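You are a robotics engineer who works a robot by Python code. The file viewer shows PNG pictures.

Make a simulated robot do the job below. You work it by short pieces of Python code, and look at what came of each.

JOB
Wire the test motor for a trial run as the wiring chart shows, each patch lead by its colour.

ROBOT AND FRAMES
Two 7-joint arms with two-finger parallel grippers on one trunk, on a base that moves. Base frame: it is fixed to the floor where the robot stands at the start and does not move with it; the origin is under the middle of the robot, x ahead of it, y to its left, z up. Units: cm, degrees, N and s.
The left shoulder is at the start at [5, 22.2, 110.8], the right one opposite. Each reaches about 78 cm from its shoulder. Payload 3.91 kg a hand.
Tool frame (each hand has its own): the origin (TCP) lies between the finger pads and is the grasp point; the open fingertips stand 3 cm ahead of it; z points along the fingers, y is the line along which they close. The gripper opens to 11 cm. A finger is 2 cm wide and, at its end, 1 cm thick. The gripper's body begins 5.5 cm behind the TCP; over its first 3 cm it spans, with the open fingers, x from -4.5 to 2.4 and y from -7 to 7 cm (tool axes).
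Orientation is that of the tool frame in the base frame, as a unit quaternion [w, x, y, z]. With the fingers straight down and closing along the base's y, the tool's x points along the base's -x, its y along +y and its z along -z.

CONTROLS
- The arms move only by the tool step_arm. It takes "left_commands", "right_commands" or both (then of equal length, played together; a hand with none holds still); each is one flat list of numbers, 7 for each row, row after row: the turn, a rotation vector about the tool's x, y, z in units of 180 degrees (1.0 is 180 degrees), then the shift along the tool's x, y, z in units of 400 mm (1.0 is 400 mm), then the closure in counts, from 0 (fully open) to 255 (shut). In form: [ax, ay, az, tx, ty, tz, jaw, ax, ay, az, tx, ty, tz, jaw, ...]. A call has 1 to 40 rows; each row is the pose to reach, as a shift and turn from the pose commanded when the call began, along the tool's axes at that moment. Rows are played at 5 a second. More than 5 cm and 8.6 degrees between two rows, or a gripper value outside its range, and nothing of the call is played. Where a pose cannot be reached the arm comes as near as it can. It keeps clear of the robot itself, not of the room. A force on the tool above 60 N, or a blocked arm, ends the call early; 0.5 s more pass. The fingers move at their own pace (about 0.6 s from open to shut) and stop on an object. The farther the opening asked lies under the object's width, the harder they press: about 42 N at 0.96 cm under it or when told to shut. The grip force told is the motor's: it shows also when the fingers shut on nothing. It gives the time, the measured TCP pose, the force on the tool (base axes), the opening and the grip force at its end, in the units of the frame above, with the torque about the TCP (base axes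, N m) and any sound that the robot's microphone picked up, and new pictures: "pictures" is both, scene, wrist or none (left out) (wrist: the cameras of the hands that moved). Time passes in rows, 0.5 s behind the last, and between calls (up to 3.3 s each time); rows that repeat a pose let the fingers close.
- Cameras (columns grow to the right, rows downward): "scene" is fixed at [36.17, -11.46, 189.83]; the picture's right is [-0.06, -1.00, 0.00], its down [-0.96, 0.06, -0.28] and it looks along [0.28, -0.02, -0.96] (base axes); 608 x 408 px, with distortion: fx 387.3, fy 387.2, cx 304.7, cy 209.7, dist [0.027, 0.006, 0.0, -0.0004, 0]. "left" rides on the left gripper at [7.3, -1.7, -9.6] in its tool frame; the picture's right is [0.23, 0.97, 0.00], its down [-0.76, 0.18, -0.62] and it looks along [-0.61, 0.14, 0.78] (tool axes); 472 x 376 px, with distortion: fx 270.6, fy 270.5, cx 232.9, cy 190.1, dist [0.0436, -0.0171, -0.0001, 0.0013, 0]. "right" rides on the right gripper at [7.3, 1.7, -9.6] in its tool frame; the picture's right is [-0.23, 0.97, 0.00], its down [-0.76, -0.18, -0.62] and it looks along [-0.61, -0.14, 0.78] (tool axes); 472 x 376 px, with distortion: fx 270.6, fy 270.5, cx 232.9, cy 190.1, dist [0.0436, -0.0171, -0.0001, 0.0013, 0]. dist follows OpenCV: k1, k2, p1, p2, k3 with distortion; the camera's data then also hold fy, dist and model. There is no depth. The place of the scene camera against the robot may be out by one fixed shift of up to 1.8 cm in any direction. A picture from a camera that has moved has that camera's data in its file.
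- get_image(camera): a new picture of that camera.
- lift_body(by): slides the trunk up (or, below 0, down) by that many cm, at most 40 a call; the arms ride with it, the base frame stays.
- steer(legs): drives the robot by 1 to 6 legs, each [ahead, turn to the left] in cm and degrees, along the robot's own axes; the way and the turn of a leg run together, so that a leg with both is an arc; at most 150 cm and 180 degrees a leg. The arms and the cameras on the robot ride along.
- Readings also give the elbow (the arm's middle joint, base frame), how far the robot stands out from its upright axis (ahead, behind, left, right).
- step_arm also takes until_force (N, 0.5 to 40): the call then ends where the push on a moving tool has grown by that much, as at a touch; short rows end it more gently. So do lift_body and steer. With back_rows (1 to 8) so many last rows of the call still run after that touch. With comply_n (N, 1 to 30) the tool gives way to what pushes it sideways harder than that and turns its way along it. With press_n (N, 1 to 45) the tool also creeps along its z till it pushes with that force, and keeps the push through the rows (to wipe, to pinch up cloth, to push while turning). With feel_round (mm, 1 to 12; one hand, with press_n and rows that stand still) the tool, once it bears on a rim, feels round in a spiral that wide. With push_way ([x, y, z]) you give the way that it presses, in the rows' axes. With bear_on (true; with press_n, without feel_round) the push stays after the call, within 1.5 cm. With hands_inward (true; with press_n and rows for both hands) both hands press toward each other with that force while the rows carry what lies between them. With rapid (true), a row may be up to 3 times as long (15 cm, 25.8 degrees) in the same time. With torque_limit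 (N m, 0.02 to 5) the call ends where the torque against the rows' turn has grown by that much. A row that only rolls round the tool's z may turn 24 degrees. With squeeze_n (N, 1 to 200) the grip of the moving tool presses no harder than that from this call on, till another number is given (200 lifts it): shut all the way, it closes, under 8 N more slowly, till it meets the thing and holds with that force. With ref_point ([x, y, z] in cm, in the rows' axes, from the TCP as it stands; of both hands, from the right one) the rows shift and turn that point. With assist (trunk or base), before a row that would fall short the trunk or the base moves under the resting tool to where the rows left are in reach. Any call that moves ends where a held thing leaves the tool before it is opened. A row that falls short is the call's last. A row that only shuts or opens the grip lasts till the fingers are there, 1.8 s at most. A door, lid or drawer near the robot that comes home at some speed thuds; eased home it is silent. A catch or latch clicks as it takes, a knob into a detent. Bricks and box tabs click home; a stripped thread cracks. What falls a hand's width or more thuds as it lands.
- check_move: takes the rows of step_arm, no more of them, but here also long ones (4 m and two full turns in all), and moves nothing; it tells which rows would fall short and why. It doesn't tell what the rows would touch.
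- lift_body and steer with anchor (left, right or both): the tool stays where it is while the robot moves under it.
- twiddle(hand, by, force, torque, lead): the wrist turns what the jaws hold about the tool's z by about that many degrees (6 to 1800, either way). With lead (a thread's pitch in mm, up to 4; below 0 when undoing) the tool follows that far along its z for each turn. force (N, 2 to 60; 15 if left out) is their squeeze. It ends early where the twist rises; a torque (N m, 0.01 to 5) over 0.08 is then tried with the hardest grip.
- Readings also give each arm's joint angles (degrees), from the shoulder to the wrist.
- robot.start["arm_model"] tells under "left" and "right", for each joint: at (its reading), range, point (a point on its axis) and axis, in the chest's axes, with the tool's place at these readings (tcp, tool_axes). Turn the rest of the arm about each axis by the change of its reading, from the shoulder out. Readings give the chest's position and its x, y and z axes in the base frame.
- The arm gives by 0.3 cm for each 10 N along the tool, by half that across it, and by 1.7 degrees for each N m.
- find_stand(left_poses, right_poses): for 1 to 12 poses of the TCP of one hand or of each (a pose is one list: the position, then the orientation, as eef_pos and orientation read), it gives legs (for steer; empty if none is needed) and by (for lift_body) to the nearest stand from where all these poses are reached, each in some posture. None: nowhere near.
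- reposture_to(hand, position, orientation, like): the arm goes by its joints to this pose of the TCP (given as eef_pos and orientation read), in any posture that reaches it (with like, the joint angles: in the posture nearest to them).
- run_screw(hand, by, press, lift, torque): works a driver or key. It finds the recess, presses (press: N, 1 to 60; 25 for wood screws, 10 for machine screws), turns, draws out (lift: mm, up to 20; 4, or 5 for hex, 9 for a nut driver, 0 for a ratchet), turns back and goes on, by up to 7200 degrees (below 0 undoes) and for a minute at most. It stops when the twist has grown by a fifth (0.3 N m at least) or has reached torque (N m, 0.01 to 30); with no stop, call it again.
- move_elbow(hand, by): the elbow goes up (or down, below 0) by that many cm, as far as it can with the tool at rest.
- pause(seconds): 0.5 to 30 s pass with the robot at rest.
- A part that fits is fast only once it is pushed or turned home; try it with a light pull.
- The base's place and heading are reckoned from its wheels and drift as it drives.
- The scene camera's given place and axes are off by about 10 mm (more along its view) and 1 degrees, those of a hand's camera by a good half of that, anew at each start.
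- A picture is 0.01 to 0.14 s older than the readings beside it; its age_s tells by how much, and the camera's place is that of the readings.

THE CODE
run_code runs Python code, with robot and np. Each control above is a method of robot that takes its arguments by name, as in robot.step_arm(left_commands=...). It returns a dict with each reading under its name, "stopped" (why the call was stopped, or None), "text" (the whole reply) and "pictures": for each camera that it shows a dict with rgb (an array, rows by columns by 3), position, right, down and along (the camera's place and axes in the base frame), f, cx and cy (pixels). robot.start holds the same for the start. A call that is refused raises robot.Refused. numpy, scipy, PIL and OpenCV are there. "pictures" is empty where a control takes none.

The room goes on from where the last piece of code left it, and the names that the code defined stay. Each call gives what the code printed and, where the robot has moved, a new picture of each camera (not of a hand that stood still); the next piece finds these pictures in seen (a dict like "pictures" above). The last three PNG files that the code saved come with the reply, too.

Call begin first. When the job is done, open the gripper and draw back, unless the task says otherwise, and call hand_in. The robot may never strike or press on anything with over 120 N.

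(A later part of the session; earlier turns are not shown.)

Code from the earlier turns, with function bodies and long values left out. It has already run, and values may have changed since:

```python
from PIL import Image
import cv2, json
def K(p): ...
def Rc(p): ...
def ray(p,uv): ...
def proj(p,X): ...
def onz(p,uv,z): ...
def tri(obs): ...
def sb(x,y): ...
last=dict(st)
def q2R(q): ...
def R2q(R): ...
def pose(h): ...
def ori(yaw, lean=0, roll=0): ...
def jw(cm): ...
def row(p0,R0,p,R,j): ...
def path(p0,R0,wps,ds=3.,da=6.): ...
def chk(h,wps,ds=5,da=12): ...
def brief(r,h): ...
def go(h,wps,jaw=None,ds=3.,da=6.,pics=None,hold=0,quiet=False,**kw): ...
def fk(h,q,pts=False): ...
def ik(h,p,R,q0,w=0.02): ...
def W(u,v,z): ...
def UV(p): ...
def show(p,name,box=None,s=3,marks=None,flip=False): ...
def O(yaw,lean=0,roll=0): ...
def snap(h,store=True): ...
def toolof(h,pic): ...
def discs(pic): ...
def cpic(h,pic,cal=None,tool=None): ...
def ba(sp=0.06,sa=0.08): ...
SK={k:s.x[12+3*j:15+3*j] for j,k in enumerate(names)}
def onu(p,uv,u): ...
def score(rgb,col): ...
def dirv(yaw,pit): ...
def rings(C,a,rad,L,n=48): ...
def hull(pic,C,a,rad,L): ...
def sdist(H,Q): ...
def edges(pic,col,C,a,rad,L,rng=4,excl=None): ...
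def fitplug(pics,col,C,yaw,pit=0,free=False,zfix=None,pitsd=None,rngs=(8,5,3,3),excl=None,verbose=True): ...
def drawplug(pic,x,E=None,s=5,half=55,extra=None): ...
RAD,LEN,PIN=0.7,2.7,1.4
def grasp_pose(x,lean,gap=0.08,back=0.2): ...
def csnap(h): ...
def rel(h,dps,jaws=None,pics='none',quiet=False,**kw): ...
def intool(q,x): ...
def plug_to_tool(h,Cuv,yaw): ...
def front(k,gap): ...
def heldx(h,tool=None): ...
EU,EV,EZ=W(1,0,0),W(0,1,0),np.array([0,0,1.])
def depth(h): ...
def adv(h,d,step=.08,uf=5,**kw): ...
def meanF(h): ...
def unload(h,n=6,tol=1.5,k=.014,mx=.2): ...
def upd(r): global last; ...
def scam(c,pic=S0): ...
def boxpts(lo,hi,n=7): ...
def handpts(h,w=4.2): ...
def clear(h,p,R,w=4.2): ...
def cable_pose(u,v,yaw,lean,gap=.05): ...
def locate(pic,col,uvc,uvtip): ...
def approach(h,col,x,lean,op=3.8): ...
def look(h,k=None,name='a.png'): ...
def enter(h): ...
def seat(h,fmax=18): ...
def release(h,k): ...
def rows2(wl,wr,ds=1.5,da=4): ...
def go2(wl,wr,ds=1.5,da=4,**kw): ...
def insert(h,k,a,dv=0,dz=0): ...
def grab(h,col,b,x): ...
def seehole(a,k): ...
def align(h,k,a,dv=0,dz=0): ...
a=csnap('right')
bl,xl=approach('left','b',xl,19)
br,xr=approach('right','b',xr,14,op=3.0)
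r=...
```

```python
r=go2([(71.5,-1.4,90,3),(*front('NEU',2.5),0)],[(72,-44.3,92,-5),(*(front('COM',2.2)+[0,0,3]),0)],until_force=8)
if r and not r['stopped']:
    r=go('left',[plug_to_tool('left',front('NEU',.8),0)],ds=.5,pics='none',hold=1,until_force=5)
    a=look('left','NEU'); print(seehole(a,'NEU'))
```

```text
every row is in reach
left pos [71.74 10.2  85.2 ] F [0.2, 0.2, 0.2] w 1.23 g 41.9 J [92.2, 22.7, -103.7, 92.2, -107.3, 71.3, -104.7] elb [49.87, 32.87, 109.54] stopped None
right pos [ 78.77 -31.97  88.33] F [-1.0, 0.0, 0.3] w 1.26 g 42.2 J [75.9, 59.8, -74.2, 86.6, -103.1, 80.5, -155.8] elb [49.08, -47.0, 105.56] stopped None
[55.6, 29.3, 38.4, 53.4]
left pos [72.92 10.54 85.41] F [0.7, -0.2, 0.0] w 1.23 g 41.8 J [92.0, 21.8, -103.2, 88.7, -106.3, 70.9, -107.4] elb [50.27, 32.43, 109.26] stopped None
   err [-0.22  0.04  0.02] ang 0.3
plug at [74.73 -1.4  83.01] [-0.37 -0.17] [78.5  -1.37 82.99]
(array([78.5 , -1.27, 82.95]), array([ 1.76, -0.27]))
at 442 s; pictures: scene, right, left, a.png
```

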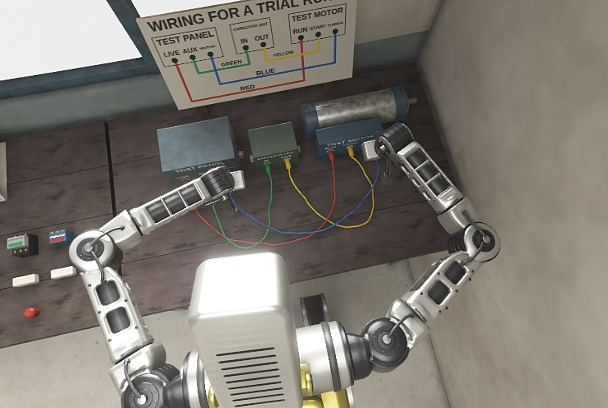

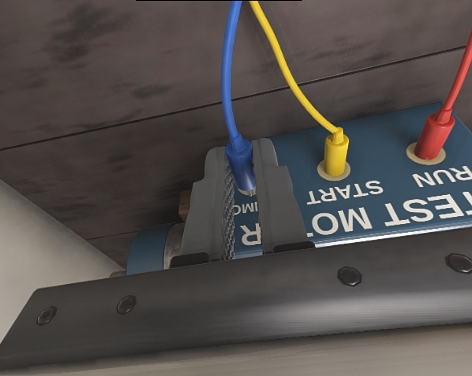

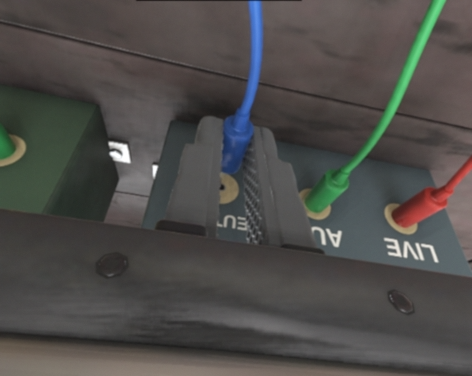

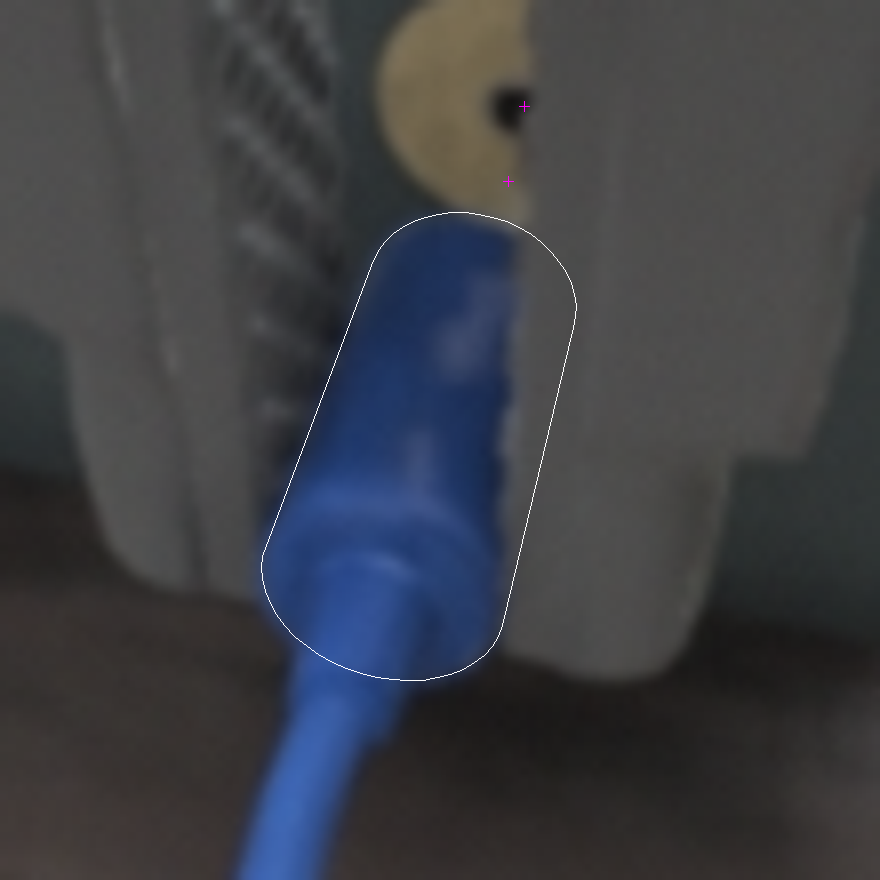

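```python
if insert('left','NEU',a,dv=-.09,dz=.06):
    r=go('left',[(W(72,-1.4,95),O(0,19)),(W(60,8,100),O(10,19))],pics='none')
    r=go('right',[plug_to_tool('right',front('COM',1.3)+[0,0,1.5],0),plug_to_tool('right',front('COM',.8),0)],ds=.4,pics='none',hold=2,until_force=5)
    a=look('right','COM'); print(seehole(a,'COM'))
    print(chk('right',[plug_to_tool('right',front('COM',-2.2),0)]))
```

```text
hole [78.5  -1.27 82.95] [ 1.76 -0.27] err [1.02 0.06 0.  ]
left uv [73.63 -1.48 85.4 ] Fuv [-0.12  0.53  0.1 ] M [-0.01, 0.02, -0.01] w 1.23 g 41.7 None
left uv [75.12 -1.41 85.59] Fuv [-3.39 -0.26 -0.1 ] M [-0.05, 0.06, -0.03] w 1.23 g 41.7 None
   depth 0.43 []
left uv [75.48 -1.49 85.49] Fuv [-5.82  0.35  0.9 ] M [-0.03, 0.07, -0.04] w 1.23 g 41.9 None
   depth 0.80 [-5.21 -0.61  0.67]
left uv [75.57 -1.52 85.42] Fuv [-8.53 -0.73  1.  ] M [-0.03, 0.13, -0.01] w 1.23 g 41.7 None
   depth 0.88 [-8.45  0.08  1.48]
left uv [75.68 -1.54 85.52] Fuv [-10.82  -0.46   0.9 ] M [-0.04, 0.17, 0.04] w 1.23 g 42.4 None
   depth 0.97 [-10.78  -0.33   1.7 ]
   >> ['heard: snap']
left uv [75.98 -1.5  85.51] Fuv [-8.17 -0.38  0.2 ] M [-0.04, 0.17, -0.03] w 1.23 g 42.5 None
   depth 1.28 [-8.77 -0.12  1.19]
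left uv [76.03 -1.48 85.44] Fuv [-12.    -0.87   0.7 ] M [-0.04, 0.22, 0.01] w 1.23 g 42.2 None
   depth 1.33 [-11.65  -0.41  -0.5 ]
left uv [76.04 -1.49 85.45] Fuv [-17.15   1.09   2.4 ] M [-0.04, 0.22, 0.04] w 1.23 g 42.3 None
   depth 1.32 [-16.75   1.86   2.28]
left uv [76.05 -1.49 85.46] Fuv [-21.19   1.15   3.  ] M [0.0, 0.32, 0.08] w 1.23 g 41.4 None
   depth 1.32 [-21.26   1.16   3.15]
seated True depth 1.32
left uv [76.05 -1.49 85.45] Fuv [-15.87   0.27   0.2 ] M [0.0, 0.31, 0.07] w 1.23 g 42.6 None
left uv [76.03 -1.48 85.44] Fuv [-10.12  -1.18  -1.8 ] M [-0.08, 0.24, -0.01] w 1.23 g 42.1 None
left uv [76.03 -1.46 85.43] Fuv [-6.7  -2.55 -1.1 ] M [-0.07, 0.18, -0.05] w 1.23 g 41.8 None
left uv [76.01 -1.47 85.41] Fuv [-1.36 -2.11 -1.6 ] M [-0.08, 0.11, -0.05] w 1.23 g 41.7 None
left uv [76.01 -1.48 85.41] Fuv [-2.37 -0.83 -0.3 ] M [-0.02, 0.1, -0.03] w 1.23 g 42.3 None
left uv [76.01 -1.48 85.4 ] Fuv [-1.16 -0.92 -0.4 ] M [0.0, 0.03, -0.01] w 1.23 g 41.7 None
left uv [76.02 -1.47 85.4 ] Fuv [-0.16  0.23 -0.5 ] M [0.01, -0.02, -0.04] w 3.21 g 0.1 None
left uv [74.52 -1.41 88.97] Fuv [-0.01 -0.71 -0.1 ] M [-0.01, 0.0, -0.02] w 3.21 g 0.1 None
plug b [77.1  -1.42 82.98] yaw -0.1 pit -0.0 r 0.70 L 2.70 n [61] rms 0.27
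left pos [ 57.89  17.58 100.02] F [-0.9, 0.4, -0.1] w 3.21 g 0.1 J [112.1, 46.6, -94.8, 126.5, -90.5, 90.1, -89.3] elb [41.2, 42.26, 117.1] stopped None
   err [-0.02 -0.03  0.02] ang 0.6
right pos [ 80.19 -31.94  85.46] F [-0.5, -0.1, -0.7] w 1.26 g 42.1 J [73.4, 56.8, -75.2, 81.4, -104.5, 76.7, -157.4] elb [50.46, -45.7, 104.25] stopped None
   err [-0.09 -0.17  0.06] ang 0.3
plug at [ 75.01 -44.4   82.98] [ 0.18 -0.13] [ 78.51 -44.25  82.97]
(array([ 78.51, -44.38,  83.  ]), array([-1.93,  0.74]))
every row is in reach
at 472 s; pictures: scene, right, left, seated.png, a.png
```

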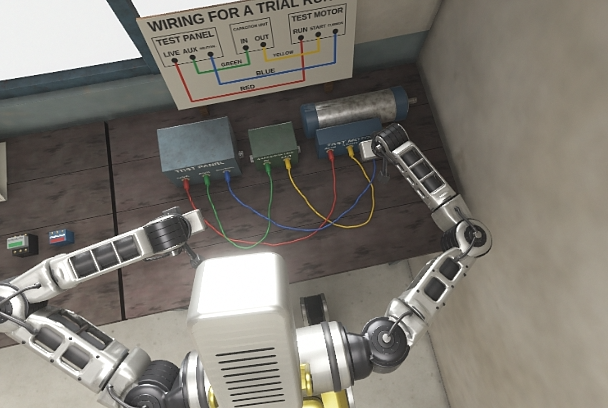

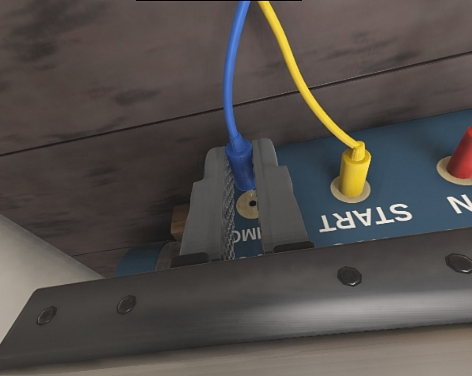

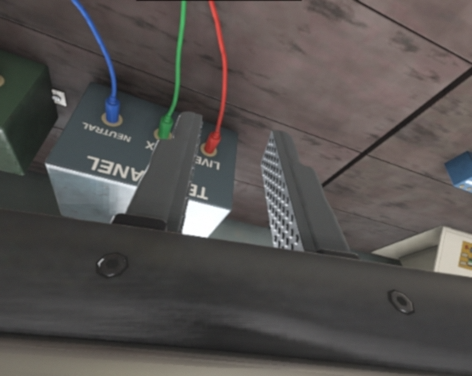

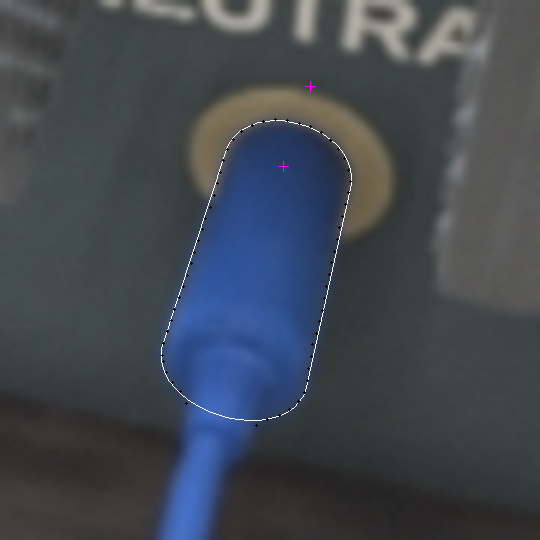

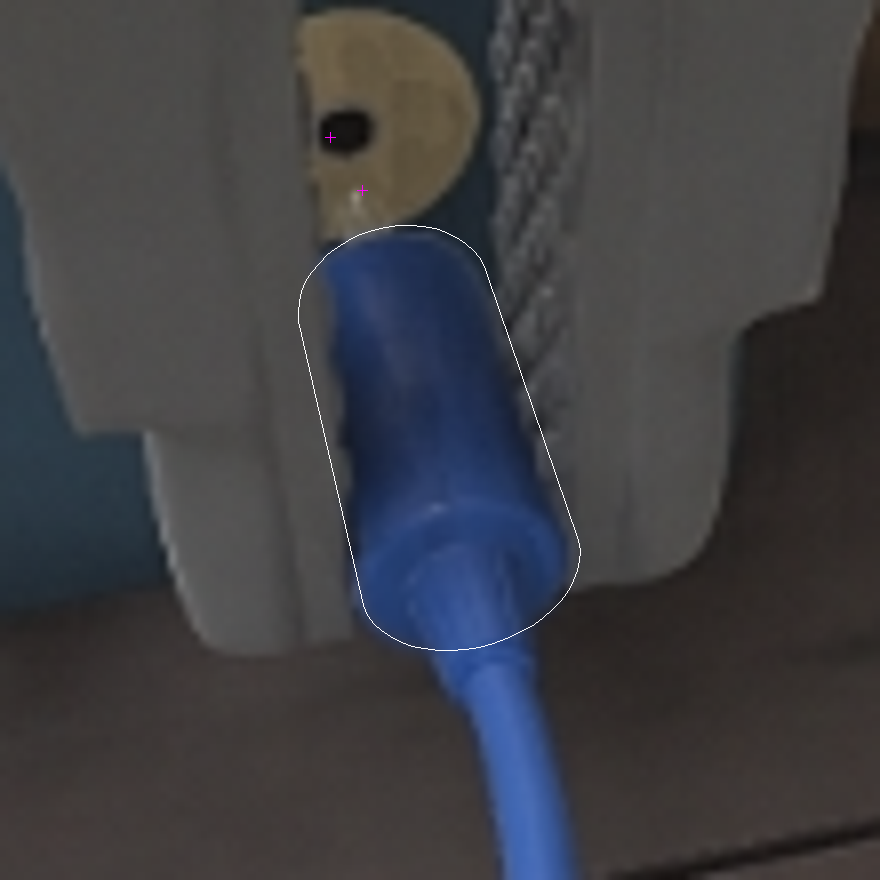

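```python
if insert('right','COM',a,dv=-.05,dz=.04):
    r=go('right',[(W(72,-44.3,95),O(0,15))],pics='none')
```

```text
hole [ 78.51 -44.38  83.  ] [-1.93  0.74] err [ 0.75 -0.04  0.07]
right uv [ 73.97 -44.47  85.51] Fuv [-0.33 -0.15 -0.1 ] M [0.01, 0.03, -0.01] w 1.26 g 41.6 None
right uv [ 75.37 -44.52  85.59] Fuv [-5.02  0.92  0.1 ] M [0.01, 0.13, 0.05] w 1.26 g 41.7 None
   depth 0.47 []
right uv [ 75.66 -44.37  85.51] Fuv [-7.5   1.84  0.3 ] M [0.0, 0.15, 0.07] w 1.26 g 42.1 None
   depth 0.76 [-6.11  2.23  0.79]
right uv [ 75.71 -44.37  85.53] Fuv [-8.37  0.87  1.5 ] M [-0.01, 0.15, 0.01] w 1.26 g 42.3 None
   depth 0.80 [-9.18  0.73  1.53]
right uv [ 75.7  -44.41  85.55] Fuv [-12.5    1.04   1.5 ] M [0.0, 0.23, 0.0] w 1.26 g 41.6 None
   depth 0.78 [-11.9    0.48   1.79]
   >> ['heard: snap']
right uv [ 76.22 -44.45  85.54] Fuv [-9.22 -0.01  0.8 ] M [-0.01, 0.16, -0.02] w 1.26 g 41.8 None
   depth 1.31 [-8.65  0.17  1.1 ]
right uv [ 76.26 -44.45  85.55] Fuv [-12.59  -0.16  -0.2 ] M [-0.05, 0.2, -0.01] w 1.26 g 42.1 None
   depth 1.34 [-12.19  -0.02   0.44]
right uv [ 76.27 -44.46  85.56] Fuv [-18.22   0.76   2.5 ] M [-0.04, 0.27, 0.01] w 1.26 g 41.8 None
   depth 1.34 [-18.3    1.11   3.23]
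seated True depth 1.34
right uv [ 76.26 -44.45  85.56] Fuv [-12.36   0.    -0.1 ] M [-0.01, 0.28, 0.0] w 1.26 g 41.6 None
right uv [ 76.25 -44.46  85.54] Fuv [-7.15  0.87  0.2 ] M [-0.04, 0.21, 0.05] w 1.26 g 42.0 None
right uv [ 76.24 -44.46  85.52] Fuv [-2.37 -0.22 -1.8 ] M [-0.02, 0.11, -0.01] w 1.26 g 42.2 None
right uv [ 76.24 -44.46  85.52] Fuv [-2.63  0.03 -1.1 ] M [-0.01, 0.13, -0.02] w 1.26 g 42.0 None
right uv [ 76.22 -44.44  85.51] Fuv [-1.18 -2.24 -0.4 ] M [-0.06, 0.01, -0.09] w 1.26 g 42.1 None
right uv [ 76.22 -44.44  85.51] Fuv [-0.95 -2.07  0.4 ] M [-0.05, 0.02, -0.08] w 1.26 g 42.0 None
right uv [ 76.22 -44.45  85.5 ] Fuv [-0.23 -1.38  0.3 ] M [-0.06, -0.04, -0.04] w 1.26 g 42.2 None
right uv [ 76.22 -44.44  85.51] Fuv [-0.31  0.56 -0.4 ] M [-0.02, 0.0, -0.02] w 3.24 g 0.1 None
right uv [ 74.67 -44.33  88.99] Fuv [-0.93 -1.37  0.1 ] M [0.02, -0.02, 0.0] w 3.24 g 0.0 None
plug b [ 77.22 -44.24  82.97] yaw 0.1 pit -0.0 r 0.70 L 2.70 n [54] rms 0.55
right pos [ 78.05 -32.19  95.01] F [-0.4, 0.2, 0.1] w 3.24 g 0.1 J [81.8, 61.4, -70.7, 89.3, -100.7, 88.3, -154.8] elb [48.7, -47.55, 107.34] stopped None
   err [-0.17 -0.13  0.01] ang 0.4
at 497 s; pictures: scene, right, seated.png
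```

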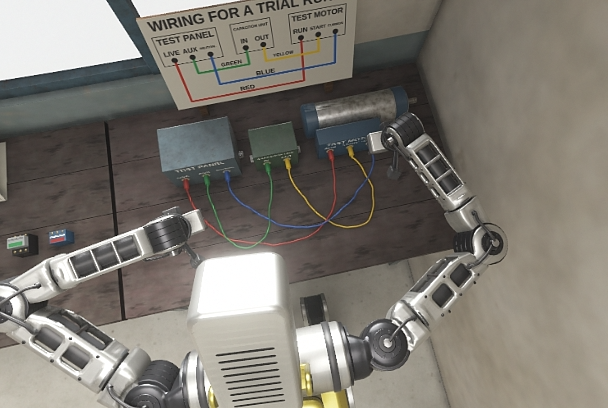

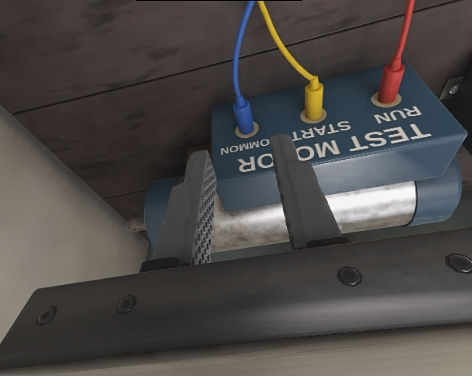

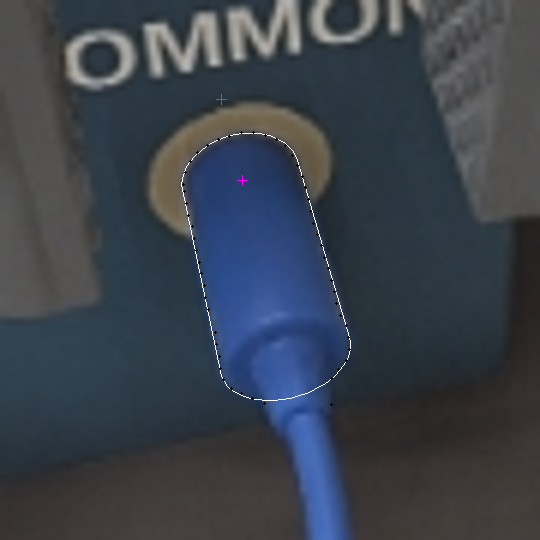

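```python
fin=[]
def ins(h,wp,ks):
    t=chk(h,wp)
    if 'every row' not in t: print(t); return
    go(h,wp,jaw=0,pics='none',hold=2,until_force=None) if False else go(h,wp,jaw=0,pics='none',hold=2)
    a=csnap(h); P=proj(a,[SK[k]-EU*1.5 for k in ks]); c=P.mean(0)
    fin.append(show(a,None,(c[0]-70,c[1]-85,c[0]+70,c[1]+85),4,flip=True))
ins('right',[(W(72,-44,99),O(-30,10)),(W(75,-42,98),O(-80,5))],['RUN','START','COM'])
ins('right',[(W(75,-22,99),O(-80,5))],['IN','OUT'])
go('right',[(W(58,-26,102),O(-20,10))],pics='none')
ins('left',[(W(68,8,102),O(45,10)),(W(74.5,9,101),O(80,5))],['LIVE','AUX','NEU'])
Image.fromarray(np.hstack(fin)).save('a.png')
```

```text
right pos [ 81.1  -29.2   98.07] F [0.4, -0.4, 0.2] w 10.99 g 0.0 J [88.6, 41.8, -70.4, 64.8, -104.0, 107.4, -81.4] elb [55.47, -39.53, 109.13] stopped None
   err [0.29 0.11 0.07] ang 0.4
right pos [77.39 -9.73 98.96] F [-0.4, 0.2, -0.3] w 10.99 g 0.1 J [97.0, 22.3, -84.0, 68.5, -91.5, 103.1, -55.6] elb [58.64, -29.91, 112.52] stopped None
   err [-0.18 -0.16 -0.04] ang 0.3
right pos [ 61.49 -16.16 102.11] F [0.3, -0.6, -0.7] w 10.99 g 0.1 J [101.6, 49.7, -79.2, 121.8, -83.4, 102.9, -89.0] elb [52.7, -43.22, 114.05] stopped None
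   err [0.05 0.11 0.11] ang 0.3
left pos [ 72.12  20.97 101.06] F [-0.9, 0.2, 0.2] w 11.0 g 0.0 J [106.2, 27.4, -96.8, 72.2, -80.4, 98.2, -54.3] elb [47.99, 34.76, 116.66] stopped None
   err [0.06 0.03 0.06] ang 0.3
at 508 s; pictures: scene, right, left, a.png
```

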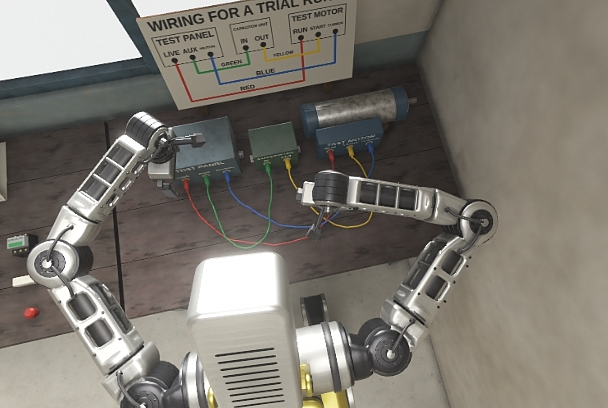

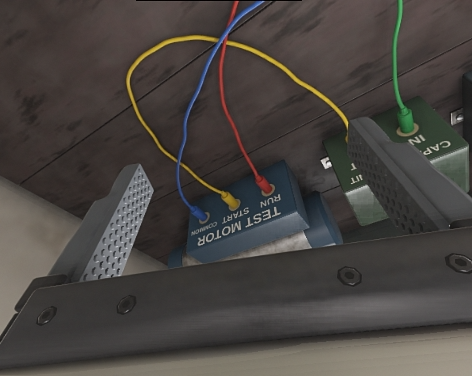

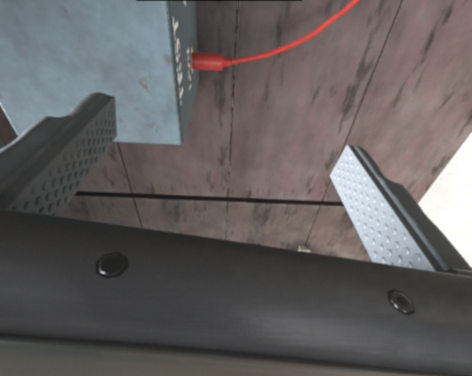

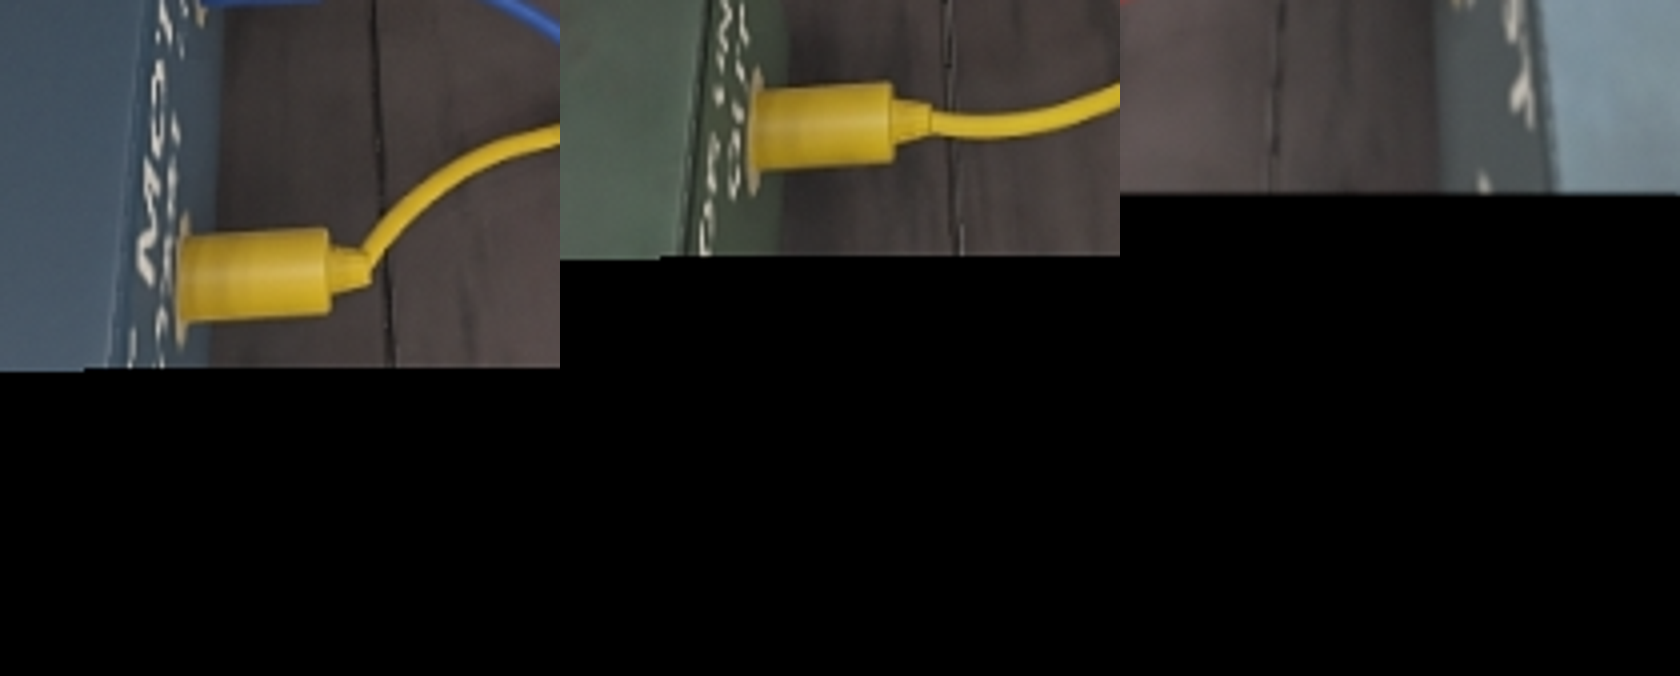

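```python
fin=[]
def ins(h,wp):
    t=chk(h,wp)
    if 'every row' not in t: print(t); return
    go(h,wp,jaw=0,pics='none',hold=2)
    a=csnap(h); fin.append(show(a,None,(150,0,320,230),3,flip=True))
ins('left',[(W(74,-4,99),O(82,10))])
go('left',[(W(56,14,104),O(20,10))],pics='none')
ins('right',[(W(68,-18,101),O(-50,10)),(W(74.5,-9,99),O(-82,8))])
ins('right',[(W(74.5,-30,97),O(-82,8))])
Image.fromarray(np.hstack(fin)).save('a.png')
```

```text
left pos [73.55  8.1  98.87] F [0.1, -0.2, -0.1] w 11.0 g 0.0 J [105.0, 4.7, -99.7, 59.2, -79.9, 98.2, -43.8] elb [52.2, 23.72, 116.5] stopped None
   err [-0.12  0.07 -0.13] ang 0.2
left pos [ 53.14  22.85 104.02] F [0.8, 0.0, -0.3] w 11.0 g 0.1 J [115.9, 58.3, -88.7, 126.5, -75.3, 100.2, -90.0] elb [35.9, 45.33, 116.44] stopped None
   err [ 0.14 -0.03  0.02] ang 0.5
right pos [74.9   2.99 98.99] F [0.2, 0.4, 0.2] w 10.99 g 0.0 J [101.2, -0.8, -92.1, 51.4, -85.7, 100.7, -47.8] elb [58.27, -18.51, 114.84] stopped None
   err [-0.07 -0.19 -0.01] ang 0.2
right pos [ 78.38 -17.36  97.03] F [0.2, 0.8, 0.6] w 10.99 g 0.0 J [99.9, 32.6, -93.6, 73.5, -89.3, 98.1, -59.4] elb [57.24, -35.26, 113.34] stopped None
   err [0.01 0.19 0.03] ang 0.3
at 517 s; pictures: scene, right, left, a.png
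```

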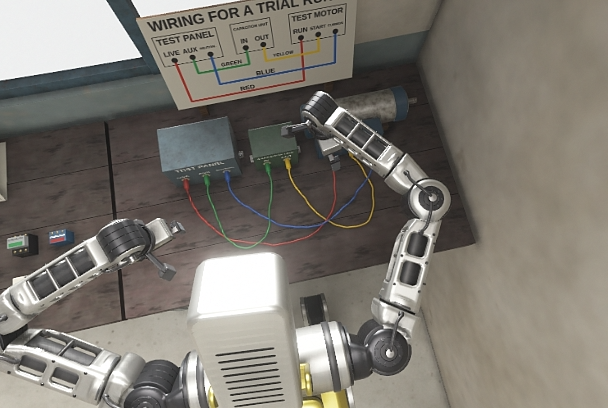

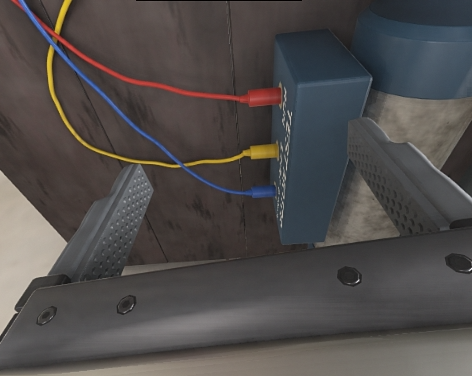

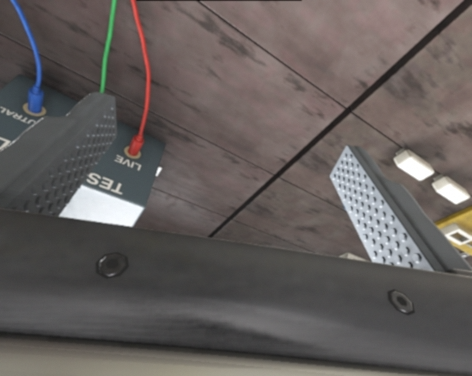

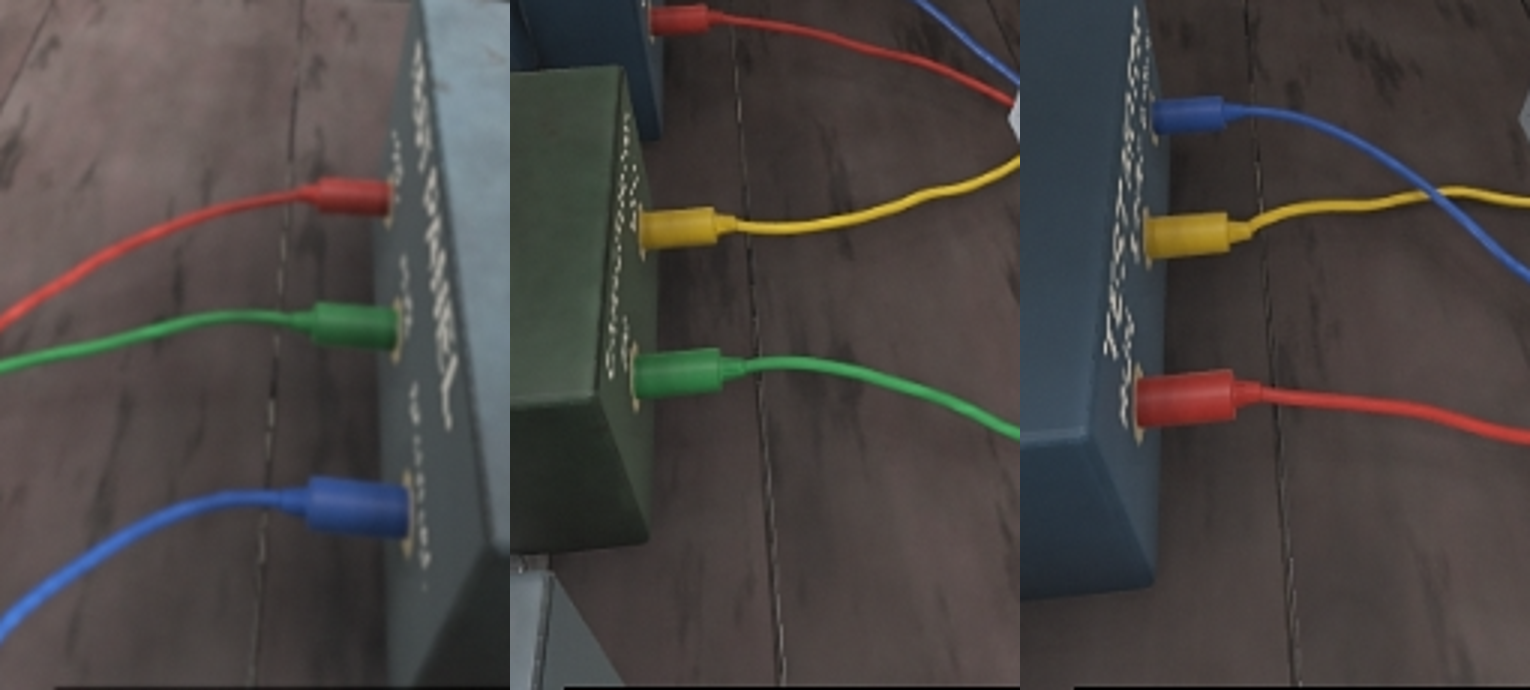

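```python
go('right',[(W(68,-28,102),O(-50,10)),(W(54,-24,106),O(-20,10))],jaw=0,pics='none')
upd(robot.pause(seconds=3))
p=robot.get_image(camera='scene')['pictures']['scene']; show(p,'a.png',(130,0,430,290),4);
```

```text
right pos [ 57.2  -14.79 105.81] F [-0.1, 0.6, 0.6] w 10.99 g 0.0 J [113.0, 47.4, -81.1, 125.4, -72.2, 103.0, -81.1] elb [52.14, -42.1, 117.6] stopped None
   err [ 0.03  0.15 -0.19] ang 0.6
at 523 s; pictures: scene, right, a.png
```

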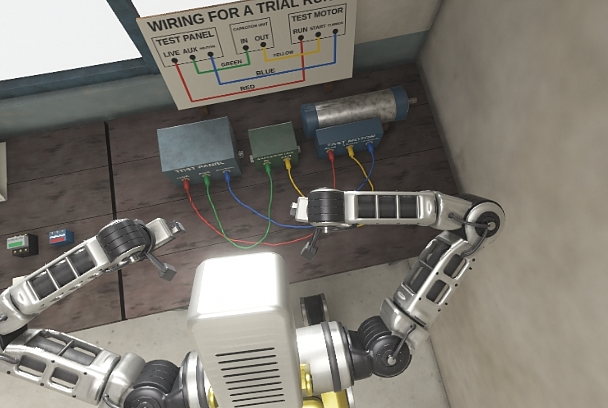

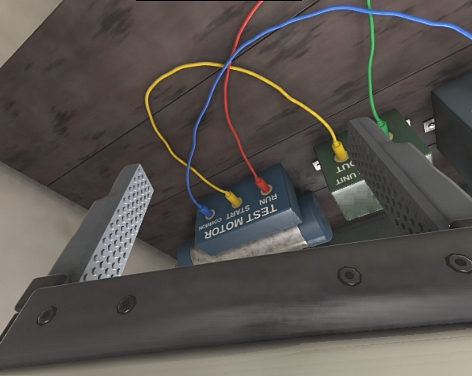

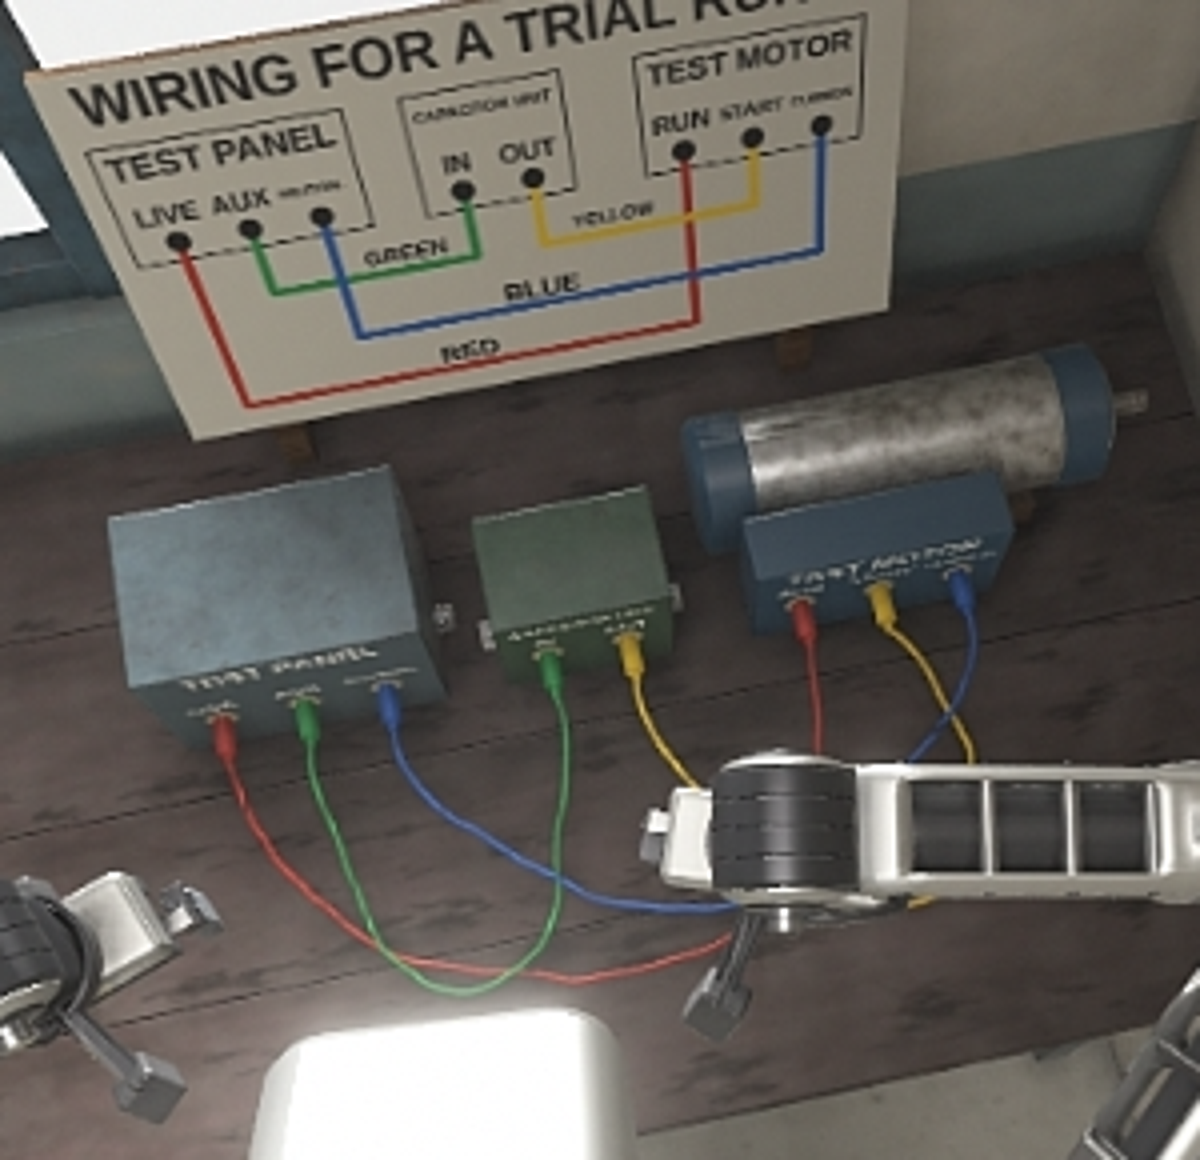

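Request:
hand_in()

```text
Handed in.
```

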